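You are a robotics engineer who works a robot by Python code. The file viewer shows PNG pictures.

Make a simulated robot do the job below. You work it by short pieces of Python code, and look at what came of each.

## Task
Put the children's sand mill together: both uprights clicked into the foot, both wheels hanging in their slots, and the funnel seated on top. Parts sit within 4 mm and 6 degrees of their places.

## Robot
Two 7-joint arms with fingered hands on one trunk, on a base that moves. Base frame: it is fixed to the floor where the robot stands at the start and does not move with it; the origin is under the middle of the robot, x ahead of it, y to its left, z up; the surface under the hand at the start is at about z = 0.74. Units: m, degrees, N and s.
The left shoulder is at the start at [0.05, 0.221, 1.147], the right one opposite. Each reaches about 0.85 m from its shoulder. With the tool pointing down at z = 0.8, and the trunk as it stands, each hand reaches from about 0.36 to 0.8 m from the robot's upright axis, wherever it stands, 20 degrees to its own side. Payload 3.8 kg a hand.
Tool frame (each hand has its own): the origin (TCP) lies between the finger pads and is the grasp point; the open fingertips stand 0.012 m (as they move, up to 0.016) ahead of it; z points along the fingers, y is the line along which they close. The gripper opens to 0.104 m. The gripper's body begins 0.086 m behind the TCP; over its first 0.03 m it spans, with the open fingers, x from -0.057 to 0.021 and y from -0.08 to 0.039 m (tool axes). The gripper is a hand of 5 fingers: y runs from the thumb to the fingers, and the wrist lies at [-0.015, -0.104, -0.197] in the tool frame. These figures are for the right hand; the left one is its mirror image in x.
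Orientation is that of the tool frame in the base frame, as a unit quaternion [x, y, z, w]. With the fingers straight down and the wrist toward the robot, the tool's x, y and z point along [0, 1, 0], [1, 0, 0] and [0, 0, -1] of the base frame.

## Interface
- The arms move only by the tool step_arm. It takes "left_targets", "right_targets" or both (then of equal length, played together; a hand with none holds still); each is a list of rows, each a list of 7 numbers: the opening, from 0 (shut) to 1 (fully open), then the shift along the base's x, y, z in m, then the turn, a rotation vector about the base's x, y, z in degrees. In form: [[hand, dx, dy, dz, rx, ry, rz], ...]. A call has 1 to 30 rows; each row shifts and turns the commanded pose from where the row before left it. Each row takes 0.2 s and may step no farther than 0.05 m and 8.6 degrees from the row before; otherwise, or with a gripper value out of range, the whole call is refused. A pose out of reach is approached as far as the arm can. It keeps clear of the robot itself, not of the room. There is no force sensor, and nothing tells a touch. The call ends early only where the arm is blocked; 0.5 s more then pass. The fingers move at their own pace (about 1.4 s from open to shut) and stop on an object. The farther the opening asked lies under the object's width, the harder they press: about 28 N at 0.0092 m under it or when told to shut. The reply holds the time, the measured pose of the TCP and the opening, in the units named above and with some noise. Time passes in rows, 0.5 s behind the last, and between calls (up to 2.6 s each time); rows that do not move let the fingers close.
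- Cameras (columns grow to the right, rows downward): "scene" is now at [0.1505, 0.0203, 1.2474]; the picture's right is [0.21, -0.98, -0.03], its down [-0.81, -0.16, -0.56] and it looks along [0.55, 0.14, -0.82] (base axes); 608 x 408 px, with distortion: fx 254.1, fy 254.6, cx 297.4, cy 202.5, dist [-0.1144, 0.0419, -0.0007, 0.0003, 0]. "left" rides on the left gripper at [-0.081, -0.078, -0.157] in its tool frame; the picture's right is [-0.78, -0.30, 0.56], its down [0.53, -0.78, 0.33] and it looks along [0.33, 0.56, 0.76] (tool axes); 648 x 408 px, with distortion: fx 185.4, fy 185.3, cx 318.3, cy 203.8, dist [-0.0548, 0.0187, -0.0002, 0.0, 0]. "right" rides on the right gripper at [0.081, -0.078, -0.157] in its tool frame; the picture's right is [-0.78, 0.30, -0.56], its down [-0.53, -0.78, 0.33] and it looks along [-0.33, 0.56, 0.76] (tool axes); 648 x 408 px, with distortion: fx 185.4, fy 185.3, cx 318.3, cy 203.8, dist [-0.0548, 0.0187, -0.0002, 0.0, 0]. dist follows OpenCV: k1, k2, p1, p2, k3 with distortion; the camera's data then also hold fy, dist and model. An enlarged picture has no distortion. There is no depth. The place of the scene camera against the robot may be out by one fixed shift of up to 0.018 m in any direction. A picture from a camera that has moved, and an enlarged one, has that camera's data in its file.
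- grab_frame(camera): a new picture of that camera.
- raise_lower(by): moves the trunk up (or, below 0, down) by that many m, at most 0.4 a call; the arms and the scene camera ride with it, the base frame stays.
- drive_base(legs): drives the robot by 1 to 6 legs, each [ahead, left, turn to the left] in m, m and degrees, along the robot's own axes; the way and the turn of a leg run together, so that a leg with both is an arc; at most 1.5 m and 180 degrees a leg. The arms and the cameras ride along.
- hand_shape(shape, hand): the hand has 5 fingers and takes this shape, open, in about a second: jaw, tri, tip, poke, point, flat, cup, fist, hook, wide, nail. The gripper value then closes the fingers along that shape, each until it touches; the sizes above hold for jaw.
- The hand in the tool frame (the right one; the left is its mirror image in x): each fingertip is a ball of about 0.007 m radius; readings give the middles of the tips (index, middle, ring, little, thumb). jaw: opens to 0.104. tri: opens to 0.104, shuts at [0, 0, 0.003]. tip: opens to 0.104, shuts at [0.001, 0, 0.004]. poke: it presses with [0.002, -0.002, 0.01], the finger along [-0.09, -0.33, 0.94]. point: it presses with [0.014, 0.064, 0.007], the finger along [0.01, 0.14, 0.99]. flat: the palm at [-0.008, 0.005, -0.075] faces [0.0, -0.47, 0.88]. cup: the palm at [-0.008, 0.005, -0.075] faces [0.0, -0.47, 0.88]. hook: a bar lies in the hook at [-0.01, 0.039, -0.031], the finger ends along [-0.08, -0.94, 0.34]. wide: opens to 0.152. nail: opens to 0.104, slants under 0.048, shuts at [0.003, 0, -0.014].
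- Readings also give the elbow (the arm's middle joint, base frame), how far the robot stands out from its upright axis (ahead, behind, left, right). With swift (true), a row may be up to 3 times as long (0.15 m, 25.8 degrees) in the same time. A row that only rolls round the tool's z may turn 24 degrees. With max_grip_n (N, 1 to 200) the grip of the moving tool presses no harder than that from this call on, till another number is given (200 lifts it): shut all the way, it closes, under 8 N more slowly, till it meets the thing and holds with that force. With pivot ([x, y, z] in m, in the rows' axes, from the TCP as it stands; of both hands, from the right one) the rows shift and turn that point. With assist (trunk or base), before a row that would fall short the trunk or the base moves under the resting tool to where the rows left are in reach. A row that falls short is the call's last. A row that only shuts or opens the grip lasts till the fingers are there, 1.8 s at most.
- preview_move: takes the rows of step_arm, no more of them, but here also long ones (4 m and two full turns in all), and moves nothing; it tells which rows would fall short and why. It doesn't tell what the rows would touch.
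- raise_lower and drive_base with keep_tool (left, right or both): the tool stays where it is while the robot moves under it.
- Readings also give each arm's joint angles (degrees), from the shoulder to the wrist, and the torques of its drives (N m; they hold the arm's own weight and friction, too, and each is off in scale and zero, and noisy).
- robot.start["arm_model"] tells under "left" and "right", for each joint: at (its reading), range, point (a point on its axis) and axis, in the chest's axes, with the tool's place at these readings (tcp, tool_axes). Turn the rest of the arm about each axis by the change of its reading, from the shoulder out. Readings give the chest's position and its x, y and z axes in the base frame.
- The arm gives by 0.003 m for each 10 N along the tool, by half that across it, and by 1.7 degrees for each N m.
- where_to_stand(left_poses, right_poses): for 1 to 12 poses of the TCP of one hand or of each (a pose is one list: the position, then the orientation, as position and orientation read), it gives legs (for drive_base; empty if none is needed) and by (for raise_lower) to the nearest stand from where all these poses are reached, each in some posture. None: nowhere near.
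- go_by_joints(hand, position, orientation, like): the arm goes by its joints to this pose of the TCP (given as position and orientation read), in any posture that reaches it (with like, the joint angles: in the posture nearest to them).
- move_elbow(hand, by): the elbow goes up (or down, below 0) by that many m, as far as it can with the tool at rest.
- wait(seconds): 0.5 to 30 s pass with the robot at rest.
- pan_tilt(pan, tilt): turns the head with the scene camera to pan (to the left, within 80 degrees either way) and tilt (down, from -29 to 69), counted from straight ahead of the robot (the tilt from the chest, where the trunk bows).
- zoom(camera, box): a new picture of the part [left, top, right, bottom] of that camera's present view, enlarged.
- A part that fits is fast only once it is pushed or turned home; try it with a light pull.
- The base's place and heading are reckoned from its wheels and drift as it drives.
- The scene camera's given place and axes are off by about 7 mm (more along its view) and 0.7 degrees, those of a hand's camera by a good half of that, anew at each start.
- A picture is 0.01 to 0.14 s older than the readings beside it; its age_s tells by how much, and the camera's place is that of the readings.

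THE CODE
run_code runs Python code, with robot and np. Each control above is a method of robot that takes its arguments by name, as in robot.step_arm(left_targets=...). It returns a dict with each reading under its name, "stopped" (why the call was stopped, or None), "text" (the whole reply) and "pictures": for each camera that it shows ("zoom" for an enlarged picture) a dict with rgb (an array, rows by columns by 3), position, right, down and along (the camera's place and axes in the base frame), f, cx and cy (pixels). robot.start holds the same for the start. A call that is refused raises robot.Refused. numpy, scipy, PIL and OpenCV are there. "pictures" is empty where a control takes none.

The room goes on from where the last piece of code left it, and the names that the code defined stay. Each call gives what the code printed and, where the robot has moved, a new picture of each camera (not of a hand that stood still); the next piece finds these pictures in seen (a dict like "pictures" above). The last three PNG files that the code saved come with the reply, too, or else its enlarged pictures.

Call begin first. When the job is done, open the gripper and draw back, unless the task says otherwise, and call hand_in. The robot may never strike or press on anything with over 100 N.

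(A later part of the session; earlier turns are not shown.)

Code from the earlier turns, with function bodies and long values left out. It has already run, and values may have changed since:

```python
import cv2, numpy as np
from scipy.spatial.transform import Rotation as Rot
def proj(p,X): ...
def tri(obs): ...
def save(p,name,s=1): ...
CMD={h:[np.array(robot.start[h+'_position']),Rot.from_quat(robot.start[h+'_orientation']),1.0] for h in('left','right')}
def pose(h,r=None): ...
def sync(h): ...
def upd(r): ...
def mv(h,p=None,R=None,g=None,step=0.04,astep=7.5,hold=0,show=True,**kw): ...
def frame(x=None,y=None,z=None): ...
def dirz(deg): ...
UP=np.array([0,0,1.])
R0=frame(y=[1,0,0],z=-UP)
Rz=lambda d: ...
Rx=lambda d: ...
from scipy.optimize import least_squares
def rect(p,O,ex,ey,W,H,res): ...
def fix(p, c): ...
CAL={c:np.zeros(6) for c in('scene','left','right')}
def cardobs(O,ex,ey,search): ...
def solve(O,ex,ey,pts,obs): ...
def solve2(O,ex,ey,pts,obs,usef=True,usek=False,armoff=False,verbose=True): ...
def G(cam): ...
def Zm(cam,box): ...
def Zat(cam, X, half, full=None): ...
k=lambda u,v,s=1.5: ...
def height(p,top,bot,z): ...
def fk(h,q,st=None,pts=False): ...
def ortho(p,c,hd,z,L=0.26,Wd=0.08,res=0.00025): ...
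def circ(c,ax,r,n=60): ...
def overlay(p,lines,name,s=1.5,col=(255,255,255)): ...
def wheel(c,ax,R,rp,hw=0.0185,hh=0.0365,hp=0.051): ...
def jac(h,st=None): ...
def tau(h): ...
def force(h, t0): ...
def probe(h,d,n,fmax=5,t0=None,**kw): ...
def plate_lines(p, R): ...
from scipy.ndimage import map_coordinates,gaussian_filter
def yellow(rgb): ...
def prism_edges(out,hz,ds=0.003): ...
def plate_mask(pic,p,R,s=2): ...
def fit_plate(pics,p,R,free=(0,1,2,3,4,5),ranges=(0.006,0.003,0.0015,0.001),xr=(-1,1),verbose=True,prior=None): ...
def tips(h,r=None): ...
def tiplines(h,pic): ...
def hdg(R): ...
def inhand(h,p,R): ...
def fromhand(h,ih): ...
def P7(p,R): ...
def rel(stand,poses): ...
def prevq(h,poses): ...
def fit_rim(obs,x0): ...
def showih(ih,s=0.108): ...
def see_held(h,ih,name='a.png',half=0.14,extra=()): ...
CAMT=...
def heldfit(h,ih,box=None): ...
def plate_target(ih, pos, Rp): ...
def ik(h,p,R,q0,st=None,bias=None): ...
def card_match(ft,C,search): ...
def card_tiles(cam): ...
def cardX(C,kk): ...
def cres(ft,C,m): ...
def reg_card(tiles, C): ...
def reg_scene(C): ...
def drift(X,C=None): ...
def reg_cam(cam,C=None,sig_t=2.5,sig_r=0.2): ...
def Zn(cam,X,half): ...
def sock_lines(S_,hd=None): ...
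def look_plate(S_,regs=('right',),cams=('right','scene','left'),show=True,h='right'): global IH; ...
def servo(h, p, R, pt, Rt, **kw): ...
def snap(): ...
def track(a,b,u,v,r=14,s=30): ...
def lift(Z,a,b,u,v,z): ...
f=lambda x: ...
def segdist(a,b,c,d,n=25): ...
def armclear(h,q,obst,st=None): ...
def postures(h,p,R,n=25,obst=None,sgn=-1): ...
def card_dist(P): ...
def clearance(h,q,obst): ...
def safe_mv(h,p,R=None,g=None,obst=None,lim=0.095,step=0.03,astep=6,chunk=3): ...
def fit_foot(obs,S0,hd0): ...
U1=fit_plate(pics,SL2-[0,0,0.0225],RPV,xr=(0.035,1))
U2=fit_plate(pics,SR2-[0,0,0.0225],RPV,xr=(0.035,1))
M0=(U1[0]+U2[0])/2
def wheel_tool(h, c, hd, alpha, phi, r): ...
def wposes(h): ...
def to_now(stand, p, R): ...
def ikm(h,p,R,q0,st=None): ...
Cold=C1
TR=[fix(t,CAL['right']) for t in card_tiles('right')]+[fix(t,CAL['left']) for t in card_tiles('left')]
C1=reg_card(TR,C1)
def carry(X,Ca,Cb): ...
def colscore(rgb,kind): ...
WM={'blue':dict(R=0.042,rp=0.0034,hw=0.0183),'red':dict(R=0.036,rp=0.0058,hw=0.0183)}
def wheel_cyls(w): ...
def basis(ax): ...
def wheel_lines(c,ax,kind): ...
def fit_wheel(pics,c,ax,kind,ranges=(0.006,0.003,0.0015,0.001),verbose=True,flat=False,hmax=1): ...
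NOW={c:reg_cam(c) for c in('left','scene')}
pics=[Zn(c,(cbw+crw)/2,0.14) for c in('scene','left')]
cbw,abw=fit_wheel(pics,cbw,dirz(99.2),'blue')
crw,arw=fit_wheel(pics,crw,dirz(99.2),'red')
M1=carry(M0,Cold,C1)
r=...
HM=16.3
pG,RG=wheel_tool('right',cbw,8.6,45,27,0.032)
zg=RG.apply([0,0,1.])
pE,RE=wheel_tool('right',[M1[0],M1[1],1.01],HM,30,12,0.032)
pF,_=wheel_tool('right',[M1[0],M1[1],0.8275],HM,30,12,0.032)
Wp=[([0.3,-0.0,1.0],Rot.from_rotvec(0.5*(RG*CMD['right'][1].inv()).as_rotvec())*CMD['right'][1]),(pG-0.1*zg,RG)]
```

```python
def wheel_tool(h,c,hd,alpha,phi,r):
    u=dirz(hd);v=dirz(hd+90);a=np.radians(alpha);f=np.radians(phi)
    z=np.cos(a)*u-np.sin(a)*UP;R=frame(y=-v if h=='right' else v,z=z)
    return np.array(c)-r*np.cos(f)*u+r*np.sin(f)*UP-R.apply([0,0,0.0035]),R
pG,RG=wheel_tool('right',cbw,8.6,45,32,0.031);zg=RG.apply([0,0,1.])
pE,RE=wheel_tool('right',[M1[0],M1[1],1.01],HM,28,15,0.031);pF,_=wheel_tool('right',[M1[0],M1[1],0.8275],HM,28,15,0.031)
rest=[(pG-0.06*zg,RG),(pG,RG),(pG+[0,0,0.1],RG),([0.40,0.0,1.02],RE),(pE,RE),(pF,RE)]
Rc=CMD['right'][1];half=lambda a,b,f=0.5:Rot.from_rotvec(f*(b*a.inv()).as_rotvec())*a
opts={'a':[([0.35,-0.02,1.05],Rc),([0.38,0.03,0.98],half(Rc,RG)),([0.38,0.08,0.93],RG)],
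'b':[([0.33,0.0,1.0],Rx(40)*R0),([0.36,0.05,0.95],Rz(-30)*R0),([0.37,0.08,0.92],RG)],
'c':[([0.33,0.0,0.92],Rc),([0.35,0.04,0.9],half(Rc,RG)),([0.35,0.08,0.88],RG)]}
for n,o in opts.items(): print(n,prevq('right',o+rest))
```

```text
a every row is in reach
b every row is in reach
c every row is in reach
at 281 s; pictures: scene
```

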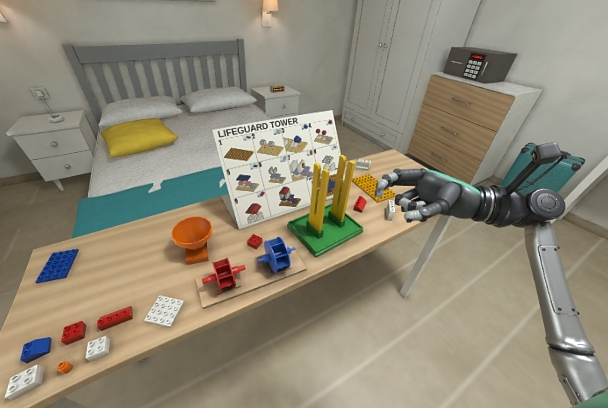

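```python
def mill_obst(M,hd): return [(M+a*0.025*dirz(hd)+b*0.04275*dirz(hd+90),M+a*0.025*dirz(hd)+b*0.04275*dirz(hd+90)+[0,0,0.22]) for a in(1,-1) for b in(1,-1)]
OB1=mill_obst(M1,HM)
for p_,R_ in opts['b']+[rest[0]]:
    if not safe_mv('right',p_,R_,chunk=5): break
mv('right',hold=1)
Z=Zat('right',cbw,0.09);cb2,ab2=fit_wheel([Z],cbw,abw,'blue');overlay(Z,wheel_lines(cb2,ab2,'blue')+tiplines('right',Z),'a.png')
```

```text
[ 0.292 -0.026  1.02 ] [ 14.  42.  17. 117.  88. -74.  34.] [-0.08 -0.22  0.94] (np.float64(0.321), np.float64(0.555), np.float64(0.939))
[0.33 0.   1.  ] [ 27.  48.  -1. 117.  72. -74.  41.] [-0.04 -0.23  0.97] (np.float64(0.291), np.float64(0.528), np.float64(0.967))
[0.347 0.028 0.972] [ 47.  44. -26. 119.  42. -93.  63.] [ 0.03 -0.21  0.99] (np.float64(0.286), np.float64(0.508), np.float64(0.988))
[0.36 0.05 0.95] [  60.   31.  -46.  110.   23. -112.   71.] [ 0.09 -0.15  1.  ] (np.float64(0.283), np.float64(0.459), np.float64(1.0))
[0.364 0.062 0.938] [  51.   29.  -45.  116.    7. -111.   96.] [ 0.07 -0.14  0.97] (np.float64(0.299), np.float64(0.465), np.float64(0.965))
[0.368 0.075 0.925] [  45.   24.  -49.  115.  -11. -112.  122.] [ 0.05 -0.12  0.93] (np.float64(0.319), np.float64(0.453), np.float64(0.935))
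[0.37 0.08 0.92] [  44.   21.  -50.  113.  -17. -112.  133.] [ 0.05 -0.1   0.93] (np.float64(0.327), np.float64(0.445), np.float64(0.926))
[0.32  0.073 0.853] [  32.   26.  -54.  118.  -23. -109.  140.] [-0.   -0.12  0.9 ] (np.float64(0.363), np.float64(0.456), np.float64(0.902))
right p [0.3187 0.0733 0.8513] err mm [-1.3  0.1 -1.4] rot err [ 0.3   0.07 -0.03] w 0.0564 q [32.1, 25.7, -54.0, 117.7, -22.7, -109.2, 140.1] t 291.3
blue n [105] med 0.16 c [0.3902 0.0841 0.7846] axis hd 9.09 tilt -0.1
at 291 s; pictures: scene, right, a.png
```

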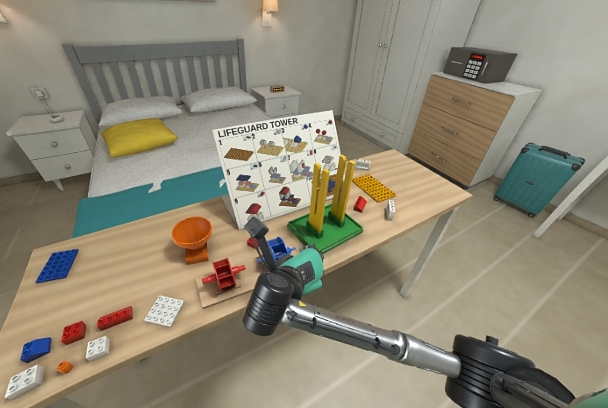

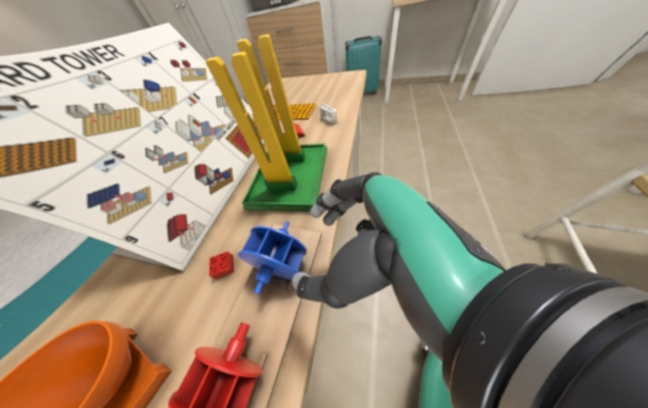

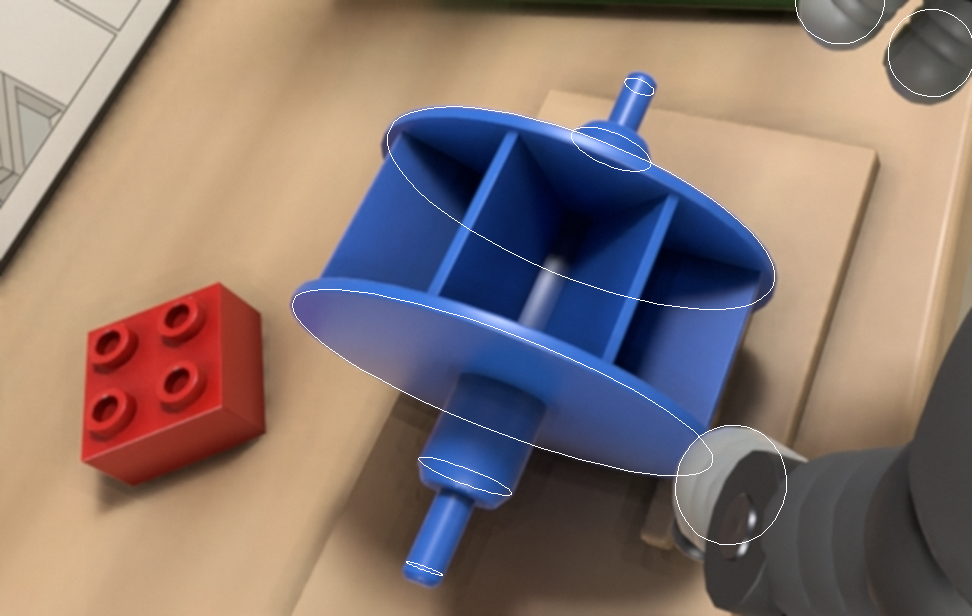

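```python
NOW['right']=reg_cam('right');Zr=Zn('right',cbw,0.09)
import io,contextlib
for R_w in(0.0405,0.041,0.0415,0.042):
    for hw in(0.0175,0.018,0.0185):
        WM['blue'].update(R=R_w,hw=hw);print(R_w,hw,end=' ');fit_wheel([Zr]+pics,cbw,abw,'blue',ranges=(0.003,0.0015,0.001))
print(tri([(Zr,*k(422,573)),(pics[0],*k(531,263)),(pics[1],*k(447,277))]),tri([(Zr,*k(644,80)),(pics[0],*k(818,162))]))
```

```text
right n [120, 88] res 0.09 d [-0.1123 -0.1386  0.0691] [-0.5426 -3.6716 -0.8039]
0.0405 0.0175 blue n [114, 138, 101] med 0.39 c [0.3889 0.0843 0.7932] axis hd 9.46 tilt 0.78
0.0405 0.018 blue n [111, 140, 107] med 0.36 c [0.3891 0.0842 0.793 ] axis hd 8.9 tilt 0.07
0.0405 0.0185 blue n [113, 138, 117] med 0.43 c [0.3893 0.0842 0.7927] axis hd 8.28 tilt -0.72
0.041 0.0175 blue n [109, 138, 114] med 0.38 c [0.3895 0.0842 0.7925] axis hd 9.29 tilt 0.7
0.041 0.018 blue n [113, 139, 113] med 0.33 c [0.3896 0.0841 0.7923] axis hd 8.73 tilt -0.11
0.041 0.0185 blue n [113, 142, 112] med 0.32 c [0.3897 0.0841 0.792 ] axis hd 8.16 tilt -0.89
0.0415 0.0175 blue n [101, 134, 114] med 0.27 c [0.3898 0.084  0.7919] axis hd 9.1 tilt 0.63
0.0415 0.018 blue n [110, 139, 115] med 0.29 c [0.3899 0.0839 0.7916] axis hd 8.65 tilt -0.27
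0.0415 0.0185 blue n [111, 138, 115] med 0.32 c [0.3899 0.0839 0.7916] axis hd 8.27 tilt -1.15
0.042 0.0175 blue n [94, 129, 114] med 0.35 c [0.39   0.0839 0.7914] axis hd 8.71 tilt 0.2
0.042 0.018 blue n [94, 134, 116] med 0.38 c [0.3902 0.0838 0.7913] axis hd 8.12 tilt -0.69
0.042 0.0185 blue n [110, 126, 114] med 0.46 c [0.39   0.0837 0.7909] axis hd 8.13 tilt -1.68
(array([0.3815, 0.1341, 0.7907]), [0.0024, 0.001, 0.0015]) (array([0.3877, 0.0385, 0.8025]), [0.0016, 0.0016])
at 291 s; pictures: 781_zoom.png, 782_zoom.png, 784_zoom.png
```

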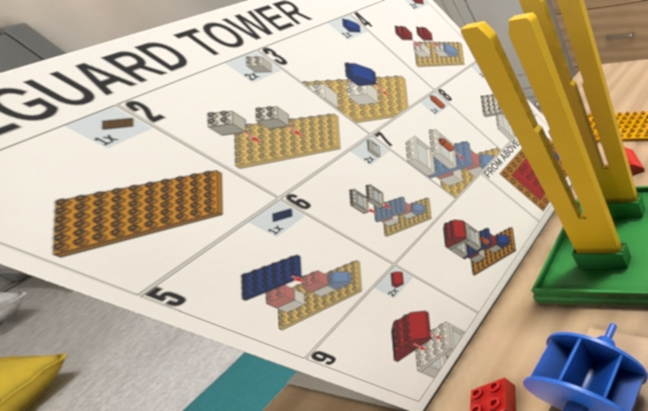

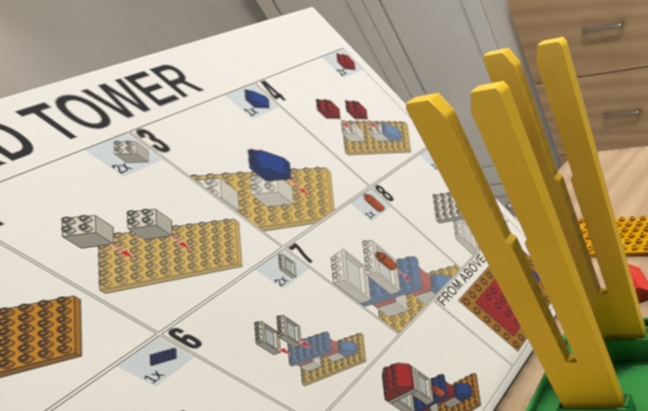

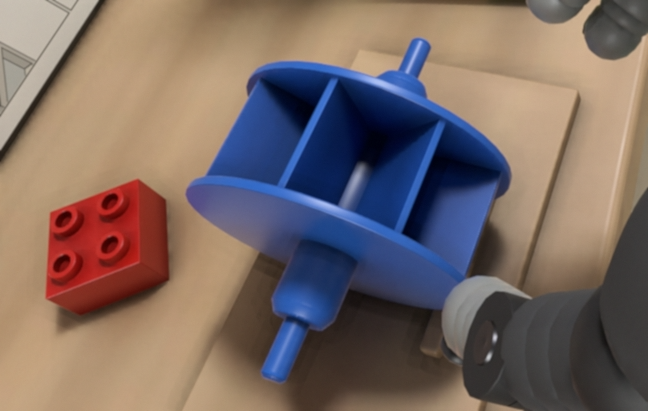

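```python
WM['blue'].update(R=0.0415,hw=0.0178);WM['red'].update(R=0.0356,hw=0.0178)
cB=np.array([0.390,0.084,0.788]);pG,RG=wheel_tool('right',cB,8.9,45,32,0.031);zg=RG.apply([0,0,1.])
mv('right',pG-0.025*zg,RG,step=0.012,hold=1)
Z=Zat('right',cB,0.08);cb2,ab2=fit_wheel([Z],cB,dirz(98.9),'blue')
def tips_in_wheel(c,ax):
    ax,a,b=basis(ax);out=[]
    for t in tips('right')[[0,1,4]]:
        d=t-c;out.append((round(d@ax*1000,1),round(np.hypot(d@a,d@b)*1000,1)))
    print('tips (axial, radius) mm',out)
tips_in_wheel(cb2,ab2)
if np.linalg.norm(cb2-cB)<0.005:
    mv('right',pG,step=0.008,hold=1)
    Z=Zat('right',cB,0.08);cb2,ab2=fit_wheel([Z],cB,dirz(98.9),'blue');tips_in_wheel(cb2,ab2)
overlay(Z,wheel_lines(cb2,ab2,'blue')+tiplines('right',Z),'a.png');save(Zat('left',cB,0.08),'b.png',1.5)
```

```text
right p [0.3426 0.0756 0.8224] err mm [-1.5 -1.2 -2.2] rot err [ 0.06  0.06 -0.06] w 0.0564 q [32.5, 23.8, -53.9, 110.1, -22.9, -103.3, 141.7] t 292.5
blue n [115] med 0.14 c [0.3872 0.0844 0.788 ] axis hd 9.08 tilt -0.1
tips (axial, radius) mm [(np.float64(-36.7), np.float64(53.0)), (np.float64(-38.0), np.float64(55.5)), (np.float64(34.8), np.float64(53.7))]
right p [0.3598 0.0802 0.8052] err mm [-1.8  0.7 -1.7] rot err [ 0.16  0.06 -0.01] w 0.0564 q [33.2, 21.9, -53.9, 104.4, -23.1, -99.7, 142.7] t 293.6
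blue n [113] med 0.14 c [0.3878 0.0842 0.7868] axis hd 9.02 tilt -0.12
tips (axial, radius) mm [(np.float64(-34.5), np.float64(29.6)), (np.float64(-35.8), np.float64(33.5)), (np.float64(36.9), np.float64(30.6))]
at 294 s; pictures: scene, right, a.png, b.png
```

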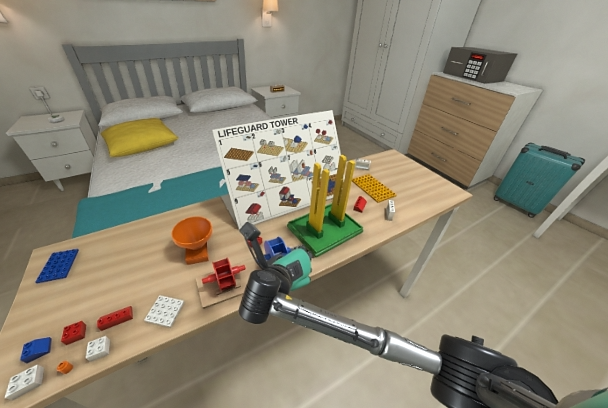

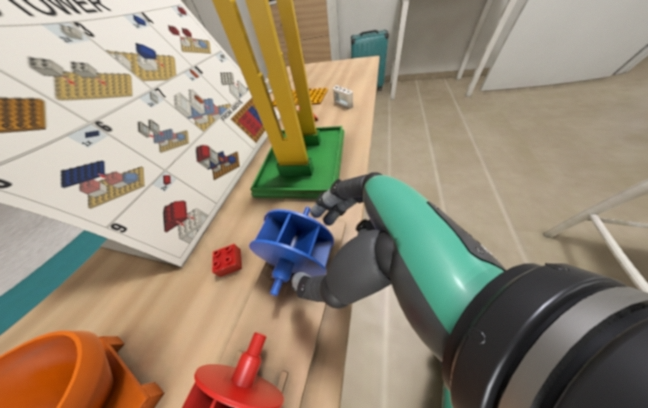

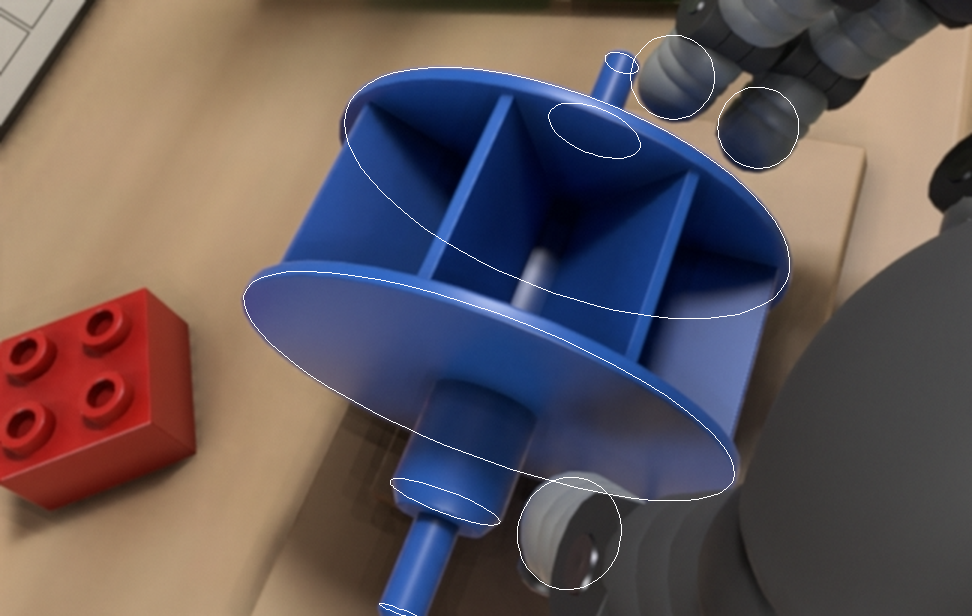

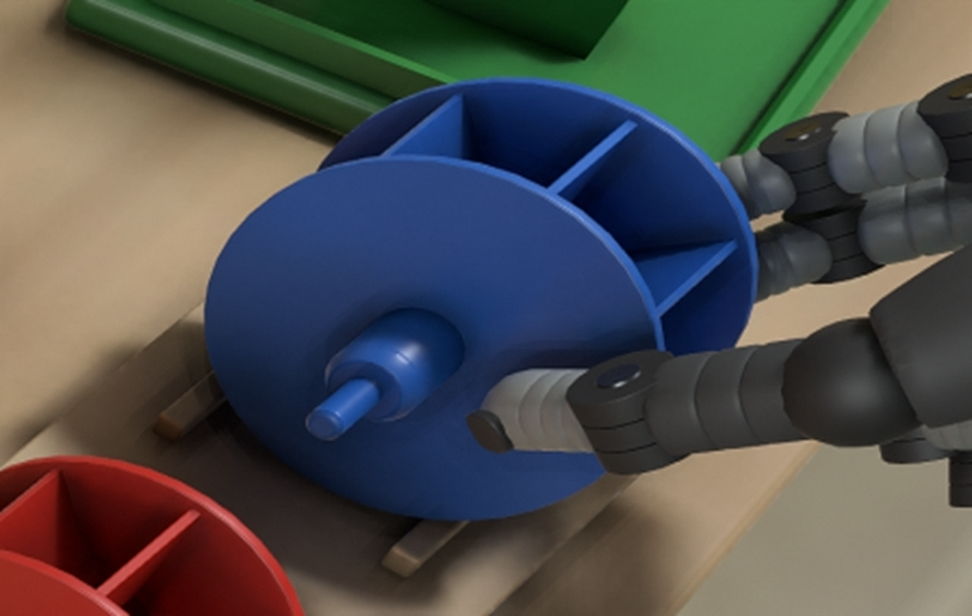

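```python
mv('right',g=0.36,hold=1);r=mv('right',g=0,hold=3);print(r['right_fingertips'])
def w_in(c,ax): ph,Rh=pose('right');return Rh.inv().apply(c-ph),Rh.inv().apply(ax)
def w_from(wi): ph,Rh=pose('right');return Rh.apply(wi[0])+ph,Rh.apply(wi[1])
def see_wheel(wi,kind,name='a.png'):
    c,ax=w_from(wi);Z=Zat('right',c,0.085);c,ax=fit_wheel([Z],c,ax,kind);overlay(Z,wheel_lines(c,ax,kind),name);wi=w_in(c,ax);print('in hand',np.round(wi[0]*1000,1),wi[1]);return wi
WI=see_wheel(w_in(cb2,ab2),'blue')
r=mv('right',pG+[0,0,0.04],step=0.006,hold=2);print(r['right_fingertips'])
WI=see_wheel(WI,'blue','b.png')
upd(robot.wait(seconds=3));WI=see_wheel(WI,'blue','b.png');save(Zat('left',w_from(WI)[0],0.08),'c.png',1.5)
```

```text
right p [0.3596 0.0802 0.8054] err mm [-2.   0.7 -1.5] rot err [ 0.16  0.06 -0.01] w 0.0358 q [33.2, 21.9, -53.9, 104.4, -23.1, -99.7, 142.7] t 295.0
right p [0.3597 0.0803 0.8053] err mm [-1.9  0.8 -1.6] rot err [ 0.16  0.06 -0.01] w 0.0264 q [33.2, 21.9, -53.9, 104.4, -23.1, -99.7, 142.7] t 296.5
[[0.0087, 0.0212, 0.0044], [-0.009, 0.0233, 0.0048], [-0.0244, -0.0074, -0.0625], [-0.0363, -0.0071, -0.0682], [-0.0002, -0.0211, 0.0038]]
blue n [102] med 0.17 c [0.3879 0.0832 0.7867] axis hd 9.52 tilt 0.36
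in hand [ 6.9  1.5 33.1] [-0.0055 -0.9999 -0.01  ]
right p [0.3602 0.0778 0.846 ] err mm [-1.4 -1.7 -0.9] rot err [ 0.15  0.21 -0.02] w 0.0263 q [35.7, 22.4, -52.2, 109.2, -21.1, -104.3, 138.7] t 298.4
[[0.0103, 0.0222, 0.0043], [-0.0077, 0.0225, 0.0037], [-0.025, -0.0035, -0.0659], [-0.0377, -0.0059, -0.0699], [0.0003, -0.0224, 0.0029]]
blue n [111] med 0.14 c [0.3877 0.0821 0.8299] axis hd 10.25 tilt -0.31
in hand [ 8.4  0.  31. ] [-0.023  -0.9997 -0.0106]
blue n [110] med 0.14 c [0.388  0.0813 0.8301] axis hd 6.76 tilt 2.66
in hand [ 8.8  0.8 30.9] [ 0.0566 -0.9984 -0.0046]
at 301 s; pictures: scene, right, a.png, b.png, c.png
```

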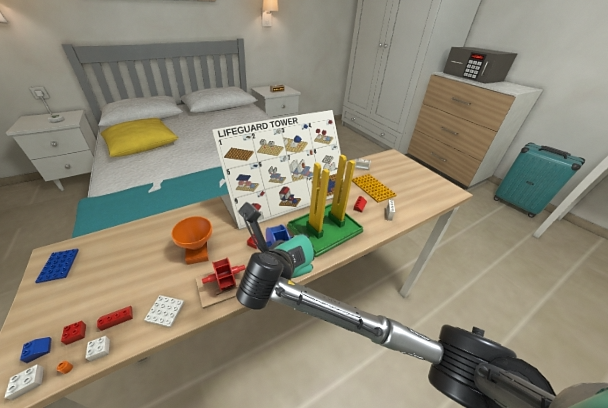

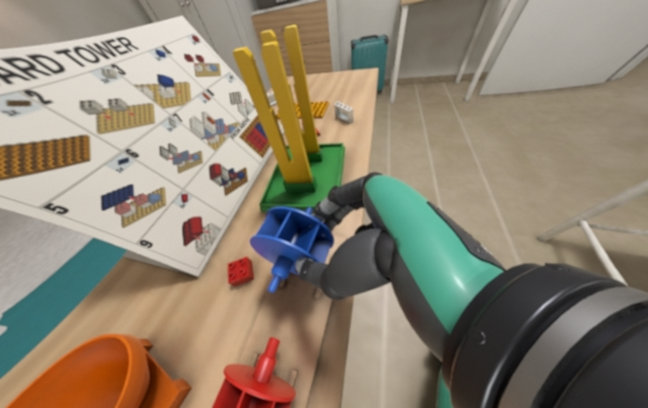

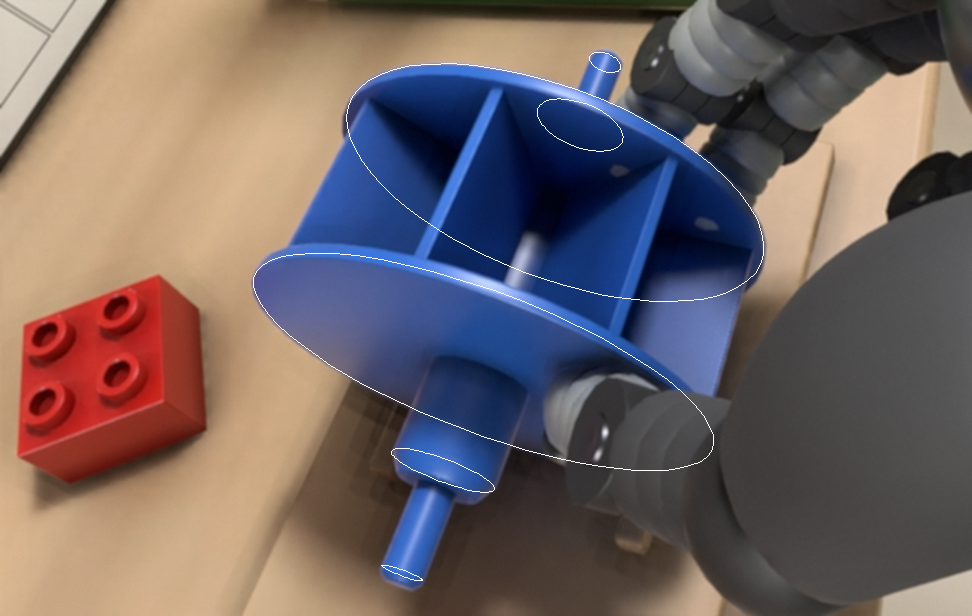

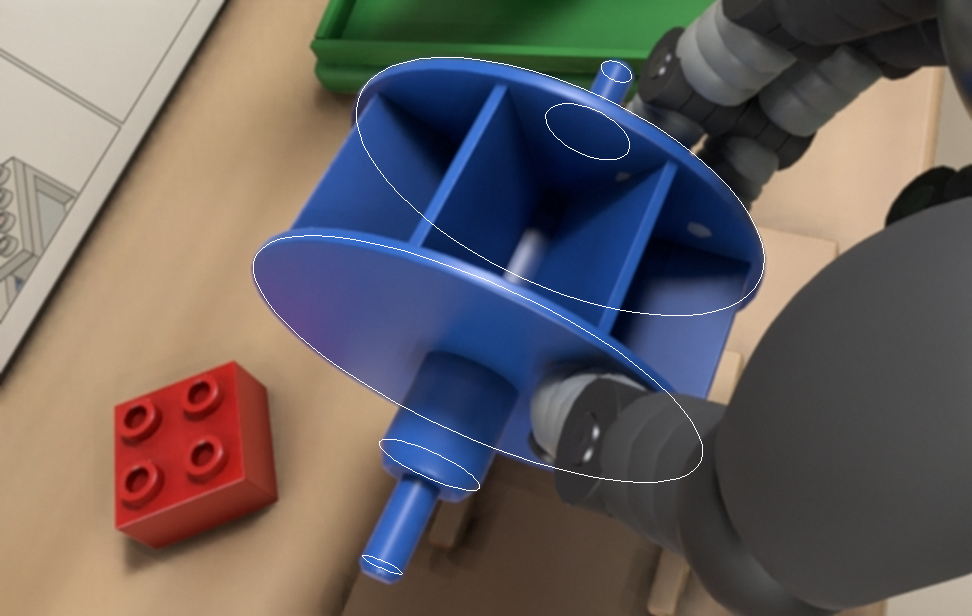

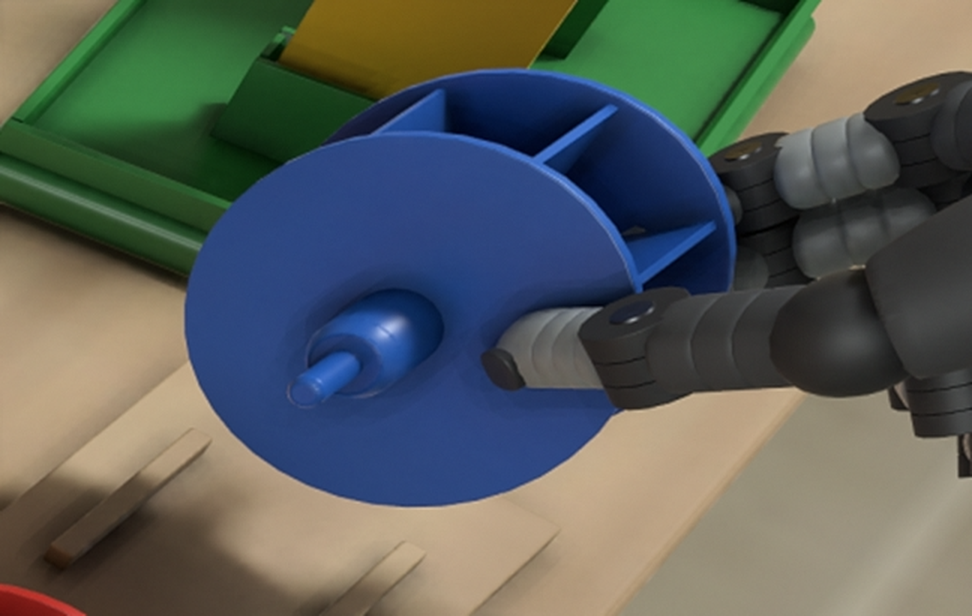

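```python
for i in range(5):
    r=upd(robot.wait(seconds=1.5));WI=see_wheel(WI,'blue','b.png');print(r['right_gripper_width'],[r['right_fingertips'][j] for j in(0,1,4)])
```

```text
blue n [111] med 0.11 c [0.3873 0.0816 0.8295] axis hd 8.4 tilt 1.25
in hand [ 7.9  0.4 30.9] [ 0.019  -0.9998 -0.0072]
0.026 [[0.0083, 0.0235, 0.0038], [-0.0077, 0.0224, 0.0041], [0.0007, -0.0232, 0.0023]]
blue n [110] med 0.1 c [0.387  0.0818 0.8291] axis hd 10.14 tilt 0.02
in hand [ 7.5  0.1 30.9] [-0.0176 -0.9998 -0.0133]
0.0255 [[0.0083, 0.0235, 0.0038], [-0.0076, 0.023, 0.0041], [-0.0014, -0.0227, 0.0022]]
blue n [109] med 0.09 c [0.387  0.0818 0.8292] axis hd 10.13 tilt -0.02
in hand [ 7.5  0.1 30.9] [-0.0179 -0.9998 -0.0128]
0.0255 [[0.0083, 0.0235, 0.0038], [-0.0076, 0.023, 0.0041], [-0.0014, -0.0227, 0.0022]]
blue n [109] med 0.12 c [0.3875 0.0821 0.8295] axis hd 10.6 tilt -0.49
in hand [ 8.2 -0.  31.1] [-0.0296 -0.9995 -0.0128]
0.025 [[0.0098, 0.0221, 0.0041], [-0.0076, 0.023, 0.0041], [-0.0001, -0.0239, 0.0033]]
blue n [112] med 0.11 c [0.388  0.0819 0.8301] axis hd 9.41 tilt 0.71
in hand [ 8.9  0.2 31. ] [-0.0001 -0.9999 -0.013 ]
0.0251 [[0.0103, 0.0238, 0.0039], [-0.0076, 0.023, 0.0041], [0.0012, -0.0229, 0.003]]
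at 309 s; pictures: scene, b.png
```

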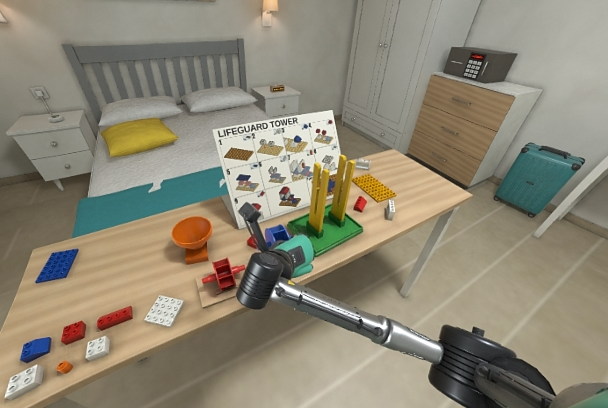

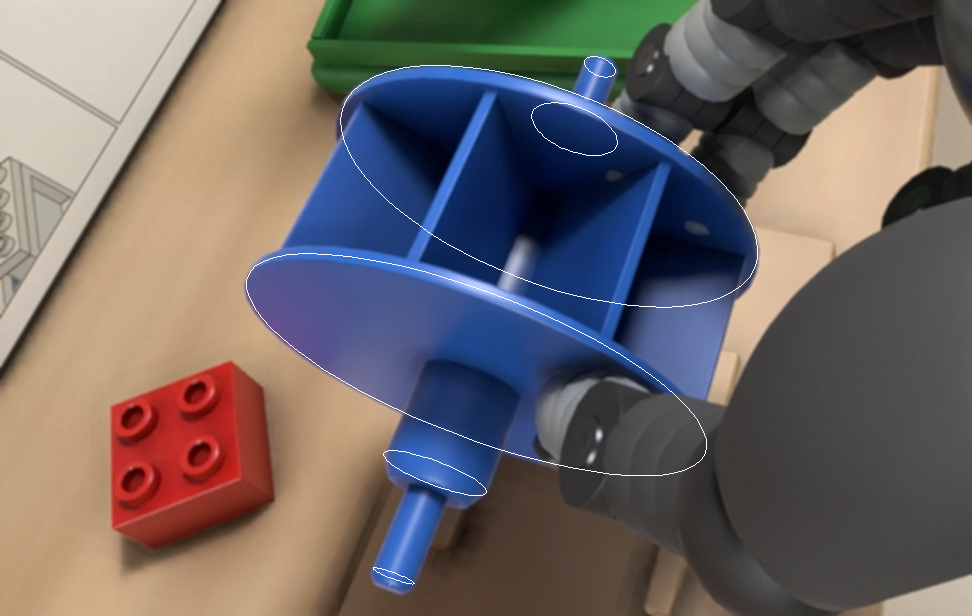

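```python
r=mv('right',hold=3,max_grip_n=14)
for i in range(5):
    r=upd(robot.wait(seconds=1.5));WI=see_wheel(WI,'blue','b.png');print(r['right_gripper_width'],[r['right_fingertips'][j] for j in(0,1,4)])
```

```text
right p [0.3602 0.0777 0.8458] err mm [-1.4 -1.8 -1.1] rot err [ 0.15  0.21 -0.02] w 0.0291 q [35.7, 22.4, -52.2, 109.2, -21.1, -104.3, 138.7] t 310.2
blue n [110] med 0.12 c [0.3875 0.0824 0.8297] axis hd 9.23 tilt 0.33
in hand [ 8.3 -0.4 30.9] [-0.0026 -1.     -0.0061]
0.0291 [[0.0088, 0.0217, 0.0043], [-0.0091, 0.0221, 0.0039], [0.0009, -0.0239, 0.0028]]
blue n [112] med 0.13 c [0.3875 0.0824 0.8298] axis hd 9.19 tilt 0.23
in hand [ 8.4 -0.4 30.9] [-0.0032 -1.     -0.0044]
0.0291 [[0.0088, 0.0217, 0.0043], [-0.0091, 0.0221, 0.0039], [0.0009, -0.0239, 0.0028]]
blue n [111] med 0.12 c [0.3875 0.0824 0.8298] axis hd 9.19 tilt 0.23
in hand [ 8.3 -0.4 30.9] [-0.0032 -1.     -0.0044]
0.0291 [[0.0088, 0.0217, 0.0043], [-0.0091, 0.0221, 0.0039], [0.0009, -0.0239, 0.0028]]
blue n [112] med 0.12 c [0.3875 0.0825 0.8298] axis hd 9.19 tilt 0.23
in hand [ 8.3 -0.4 30.8] [-0.0032 -1.     -0.0043]
0.0291 [[0.0088, 0.0217, 0.0043], [-0.0091, 0.0221, 0.0039], [0.0009, -0.0239, 0.0028]]
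blue n [113] med 0.13 c [0.3875 0.0824 0.8298] axis hd 9.19 tilt 0.23
in hand [ 8.4 -0.4 30.8] [-0.0032 -1.     -0.0044]
0.0291 [[0.0088, 0.0217, 0.0043], [-0.0091, 0.0221, 0.0039], [0.0009, -0.0239, 0.0028]]
at 318 s; pictures: scene, right, b.png
```

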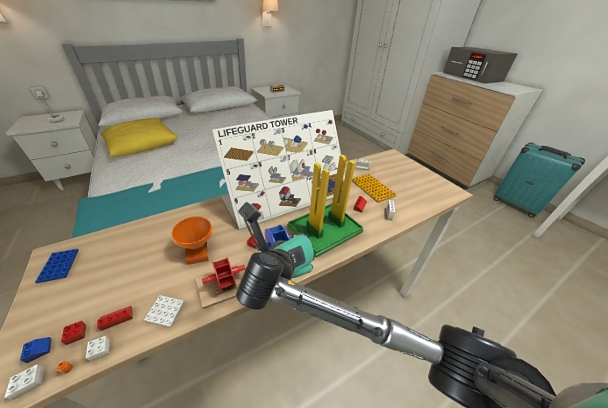

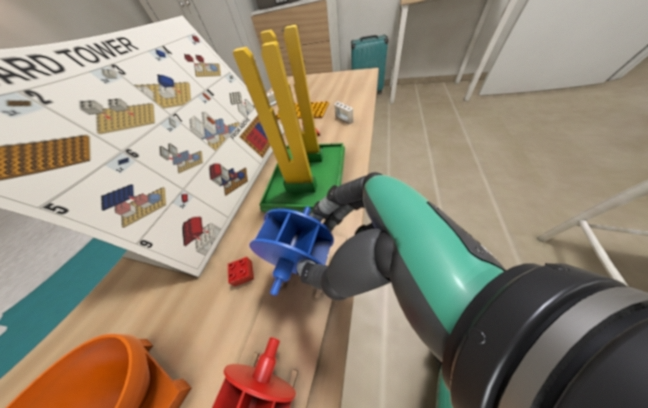

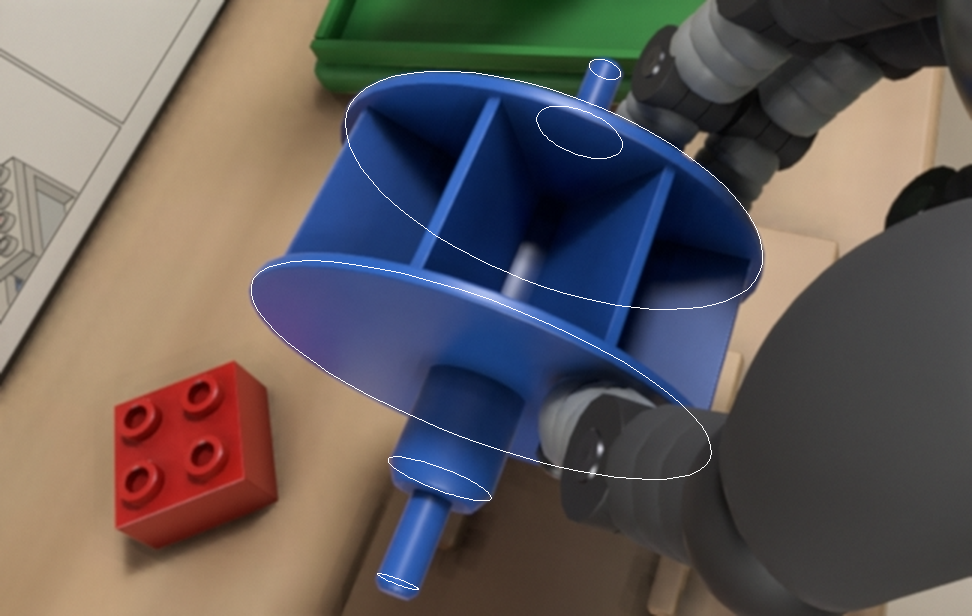

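```python
def wheel_target(wi,c,hd,alpha):
    u=dirz(hd);v=dirz(hd+90);a=np.radians(alpha);R=frame(y=-v,z=np.cos(a)*u-np.sin(a)*UP)
    ax=R.apply(wi[1]);R=Rot.from_rotvec(np.cross(ax,v))*R
    return np.array(c)-R.apply(wi[0]),R
ALPHA=18
pE,RE=wheel_target(WI,[M1[0],M1[1],1.035],HM,ALPHA);pF,_=wheel_target(WI,[M1[0],M1[1],0.8275],HM,ALPHA)
Wp=[(pG+[0.02,0,0.12],RG),([0.42,0.02,1.04],RE),(pE,RE)]
t=prevq('right',Wp+[(pF,RE)]);print(t)
if 'every' in t:
    for p_,R_ in Wp:
        if not safe_mv('right',p_,R_,step=0.02,astep=4,chunk=6): break
    mv('right',hold=1)
Robs=Rz(HM)*Rx(-80)*R0;pobs=M1+0.25*dirz(HM+90)+0.05*dirz(HM);pobs[2]=0.97
print(pobs,pobs+Robs.apply(CAMT['left'][0]),prevq('left',[([0.38,0.4,1.02],Rz(5)*Rx(-55)*R0),(pobs,Robs)]))
```

```text
every row is in reach
[0.382 0.08  0.927] [  44.   19.  -48.  111.  -18. -111.  130.] [ 0.05 -0.1   0.93] (np.float64(0.319), np.float64(0.439), np.float64(0.926))
[0.415 0.029 1.024] [ 41.  33. -40. 122. -18. -91. 137.] [ 0.02 -0.16  0.94] (np.float64(0.301), np.float64(0.476), np.float64(0.942))
[0.42 0.02 1.04] [ 41.  34. -38. 122. -19. -87. 139.] [ 0.02 -0.17  0.94] (np.float64(0.295), np.float64(0.478), np.float64(0.945))
[ 0.45  -0.084  1.037] [ 35.  47. -26. 118.  -7. -72. 139.] [-0.02 -0.22  0.97] (np.float64(0.242), np.float64(0.473), np.float64(0.972))
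[ 0.455 -0.102  1.037] [ 35.  50. -25. 116.  -5. -70. 140.] [-0.02 -0.23  0.98] (np.float64(0.236), np.float64(0.471), np.float64(0.979))
right p [ 0.4528 -0.1032  1.0366] err mm [-2.7 -1.4  0. ] rot err [ 0.16 -0.09  0.08] w 0.0291 q [35.2, 49.4, -25.2, 116.1, -4.8, -69.9, 139.6] t 324.2
[0.4638 0.1614 0.97  ] [0.35   0.2745 1.077 ] every row is in reach
at 324 s; pictures: scene, right
```

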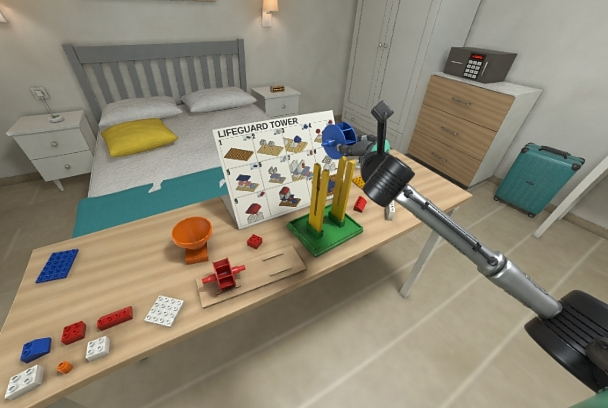

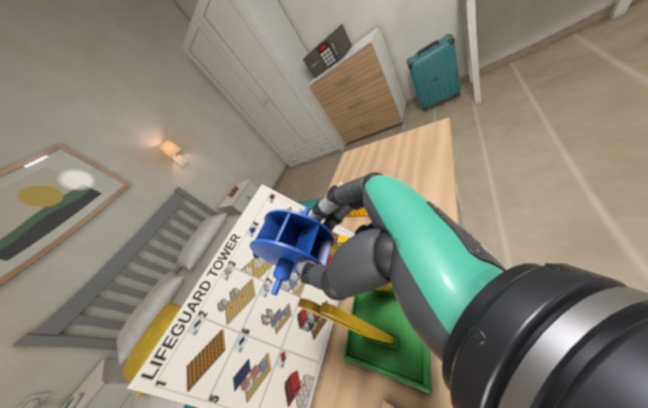

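```python
mv('left',[0.38,0.4,1.02],Rz(5)*Rx(-55)*R0,g=0.3);mv('left',pobs,Robs,hold=1)
def fit_mill(cams=('scene','left','right'),show=True):
    global U1,U2,M1,HM
    RPV=frame(x=UP,y=-dirz(HM));pics=[Zn(c,M1+[0,0,0.13],0.19) for c in cams]
    U1=fit_plate(pics,M1+0.04275*dirz(HM+90),RPV,xr=(0.035,1),ranges=(0.004,0.002,0.001));U2=fit_plate(pics,M1-0.04275*dirz(HM+90),RPV,xr=(0.035,1),ranges=(0.004,0.002,0.001))
    T1,T2=[p+R.apply([0.2,0,0]) for p,R in(U1,U2)];d=T1-T2;print('tops',T1,T2,np.linalg.norm(d),np.degrees(np.arctan2(d[1],d[0]))-90)
    if show:
        for i,Z in enumerate(pics): overlay(Z,plate_lines(*U1)+plate_lines(*U2),f'{i}.png')
    return pics
NOW={c:reg_cam(c) for c in('left','scene','right')}
pics=fit_mill()
```

```text
left p [0.381  0.3997 1.0236] err mm [ 1.  -0.3  3.6] rot err [ 0.14 -0.2   0.04] w 0.03 q [49.7, 68.8, -36.4, 106.9, 95.3, -40.3, 46.4] t 325.9
left p [0.4633 0.1632 0.9698] err mm [-0.5  1.8 -0.2] rot err [-0.08 -0.01  0.16] w 0.03 q [43.0, 20.4, -39.9, 90.5, 31.2, -23.1, 90.0] t 327.8
left n [122, 103] res 0.05 d [-0.3478  0.1184  0.1159] [-0.1482 -2.1465  0.1772]
scene n [119, 106] res 0.04 d [0.0123 0.0051 0.0116] [0.1319 0.1114 0.3547]
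right n [77, 33] res 0.08 d [ 0.0733 -0.2759  0.0052] [-1.0865 -1.4161 -0.416 ]
fit n [152, 231, 92] med mm 0.23 p [ 0.4737 -0.0519  0.7568] x [-0.002   0.0087  1.    ] y [-0.9599 -0.2802  0.0005]
fit n [148, 203, 14] med mm 0.48 p [ 0.4953 -0.132   0.7578] x [0.0127 0.0005 0.9999] y [-0.9642 -0.2648  0.0124]
tops [ 0.4733 -0.0502  0.9568] [ 0.4979 -0.1319  0.9578] 0.0853316276631541 16.7192944892291
at 328 s; pictures: scene, left, 0.png, 1.png, 2.png
```

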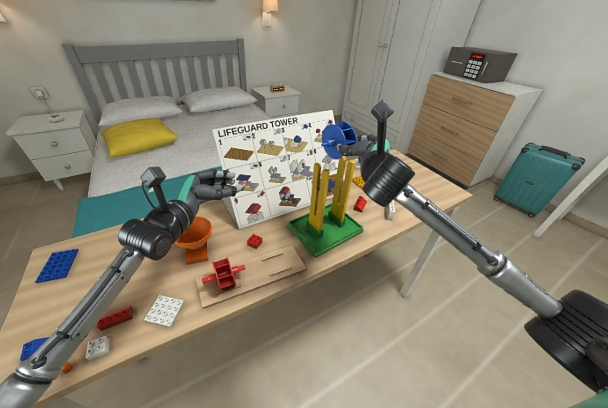

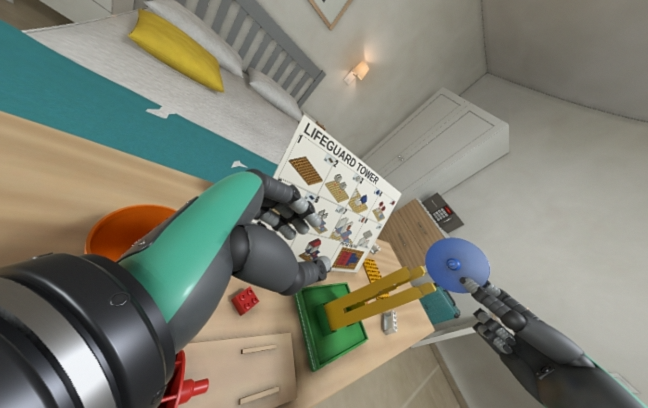

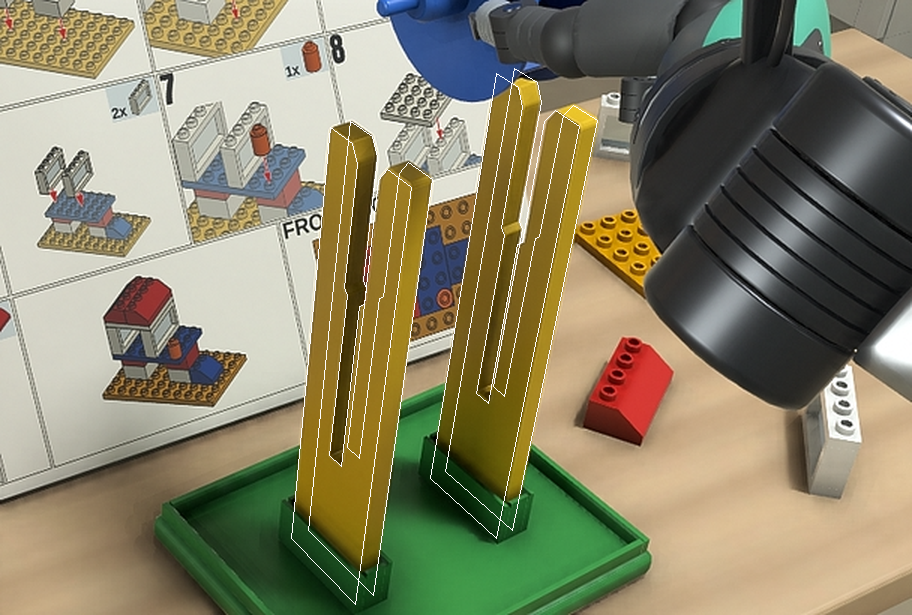

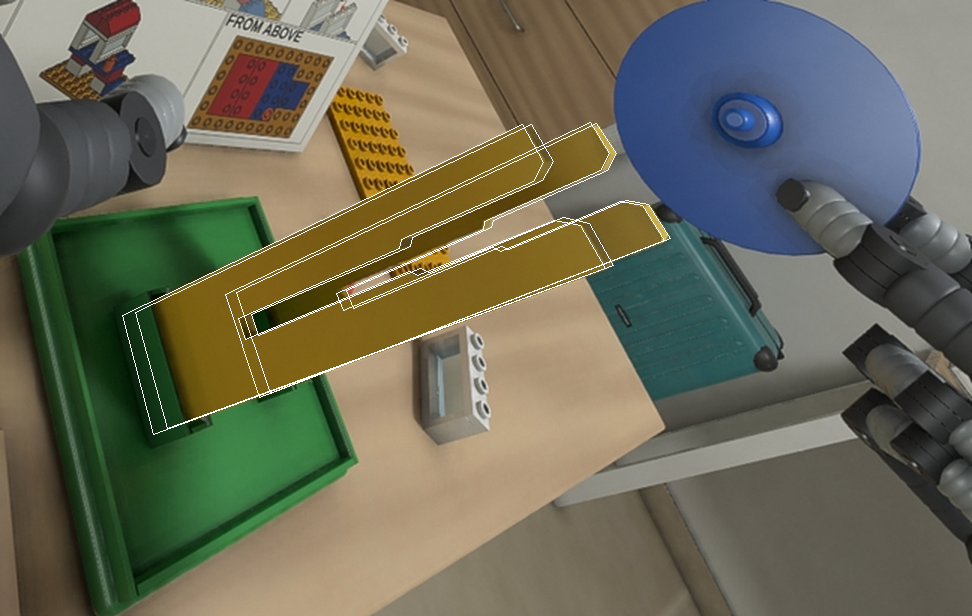

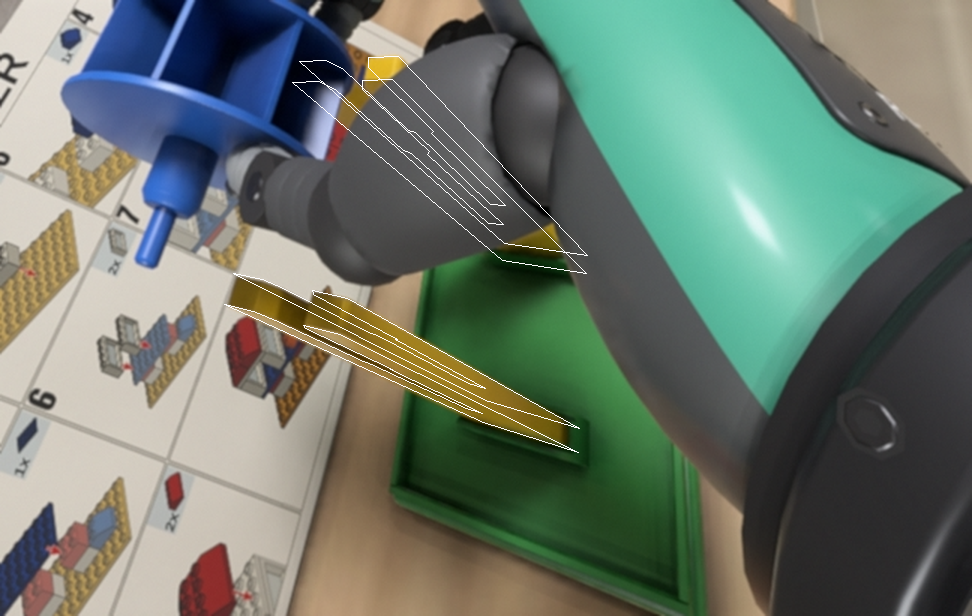

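```python
def set_mill(U,hd):
    global MR,MO
    up=U[1].apply([1,0,0]);MR=frame(x=dirz(hd),z=up);MO=U[0]-MR.apply([0,0.04275,0])
def mill_lines(): 
    Rp=MR*frame(x=UP,y=[0,0,0]) if False else MR*frame(x=UP,y=-dirz(0))
    return plate_lines(MO+MR.apply([0,0.04275,0]),Rp)+plate_lines(MO-MR.apply([0,0.04275,0]),Rp)
HM=16.5;set_mill(U1,HM)
def look_wheel(kind,cams=('right','scene','left'),regs=('right',),show=True,half=0.085):
    global WI
    for c_ in regs: NOW[c_]=reg_cam(c_)
    c,ax=w_from(WI);pics=[Zn(cm,c,half) for cm in cams];c,ax=fit_wheel(pics,c,ax,kind);WI=w_in(c,ax)
    d=MR.inv().apply(c-MO);a=MR.inv().apply(ax);print('wheel in mill (u,v,h) mm',np.round(d*1000,1),'yaw',round(np.degrees(-a[0]),2),'tilt',round(np.degrees(a[2]),2),'in hand',np.round(WI[0]*1000,1))
    if show:
        for i,Z in enumerate(pics): overlay(Z,wheel_lines(c,ax,kind)+mill_lines(),f'{i}.png')
    return c,ax
def wheel_servo(c,ax,h,du=0,dv=0,**kw):
    dR=Rot.from_rotvec(np.cross(ax,MR.apply([0,1,0])));return servo('right',c,Rot.identity(),MO+MR.apply([du,dv,h]),dR,**kw)
c,ax=look_wheel('blue',show=False)
wheel_servo(c,ax,0.236,step=0.008,astep=1.5,hold=2)
c,ax=look_wheel('blue')
```

```text
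right n [77, 33] res 0.08 d [ 0.0743 -0.275   0.0052] [-1.0917 -1.41   -0.4239]
blue n [108, 89, 120] med 0.25 c [ 0.4856 -0.0921  1.0375] axis hd 16.45 tilt -0.09
wheel in mill (u,v,h) mm [ -0.2  -1.6 280.4] yaw -0.05 tilt 0.42 in hand [ 9.1 -0.9 30.7]
right p [ 0.4552 -0.1024  0.9915] err mm [-0.1 -1.7 -0.7] rot err [-0.02 -0.12 -0.11] w 0.0291 q [30.8, 48.7, -27.4, 113.6, -11.4, -65.7, 144.6] t 329.5
right n [77, 43] res 0.08 d [-0.0436 -0.2779  0.0413] [-0.1702 -1.5416 -0.2052]
blue n [106, 67, 87] med 0.32 c [ 0.4877 -0.0921  0.9902] axis hd 16.73 tilt -0.66
wheel in mill (u,v,h) mm [  1.9  -1.8 233. ] yaw 0.23 tilt -0.15 in hand [ 9.2 -1.  32.8]
at 330 s; pictures: scene, right, 0.png, 1.png, 2.png
```

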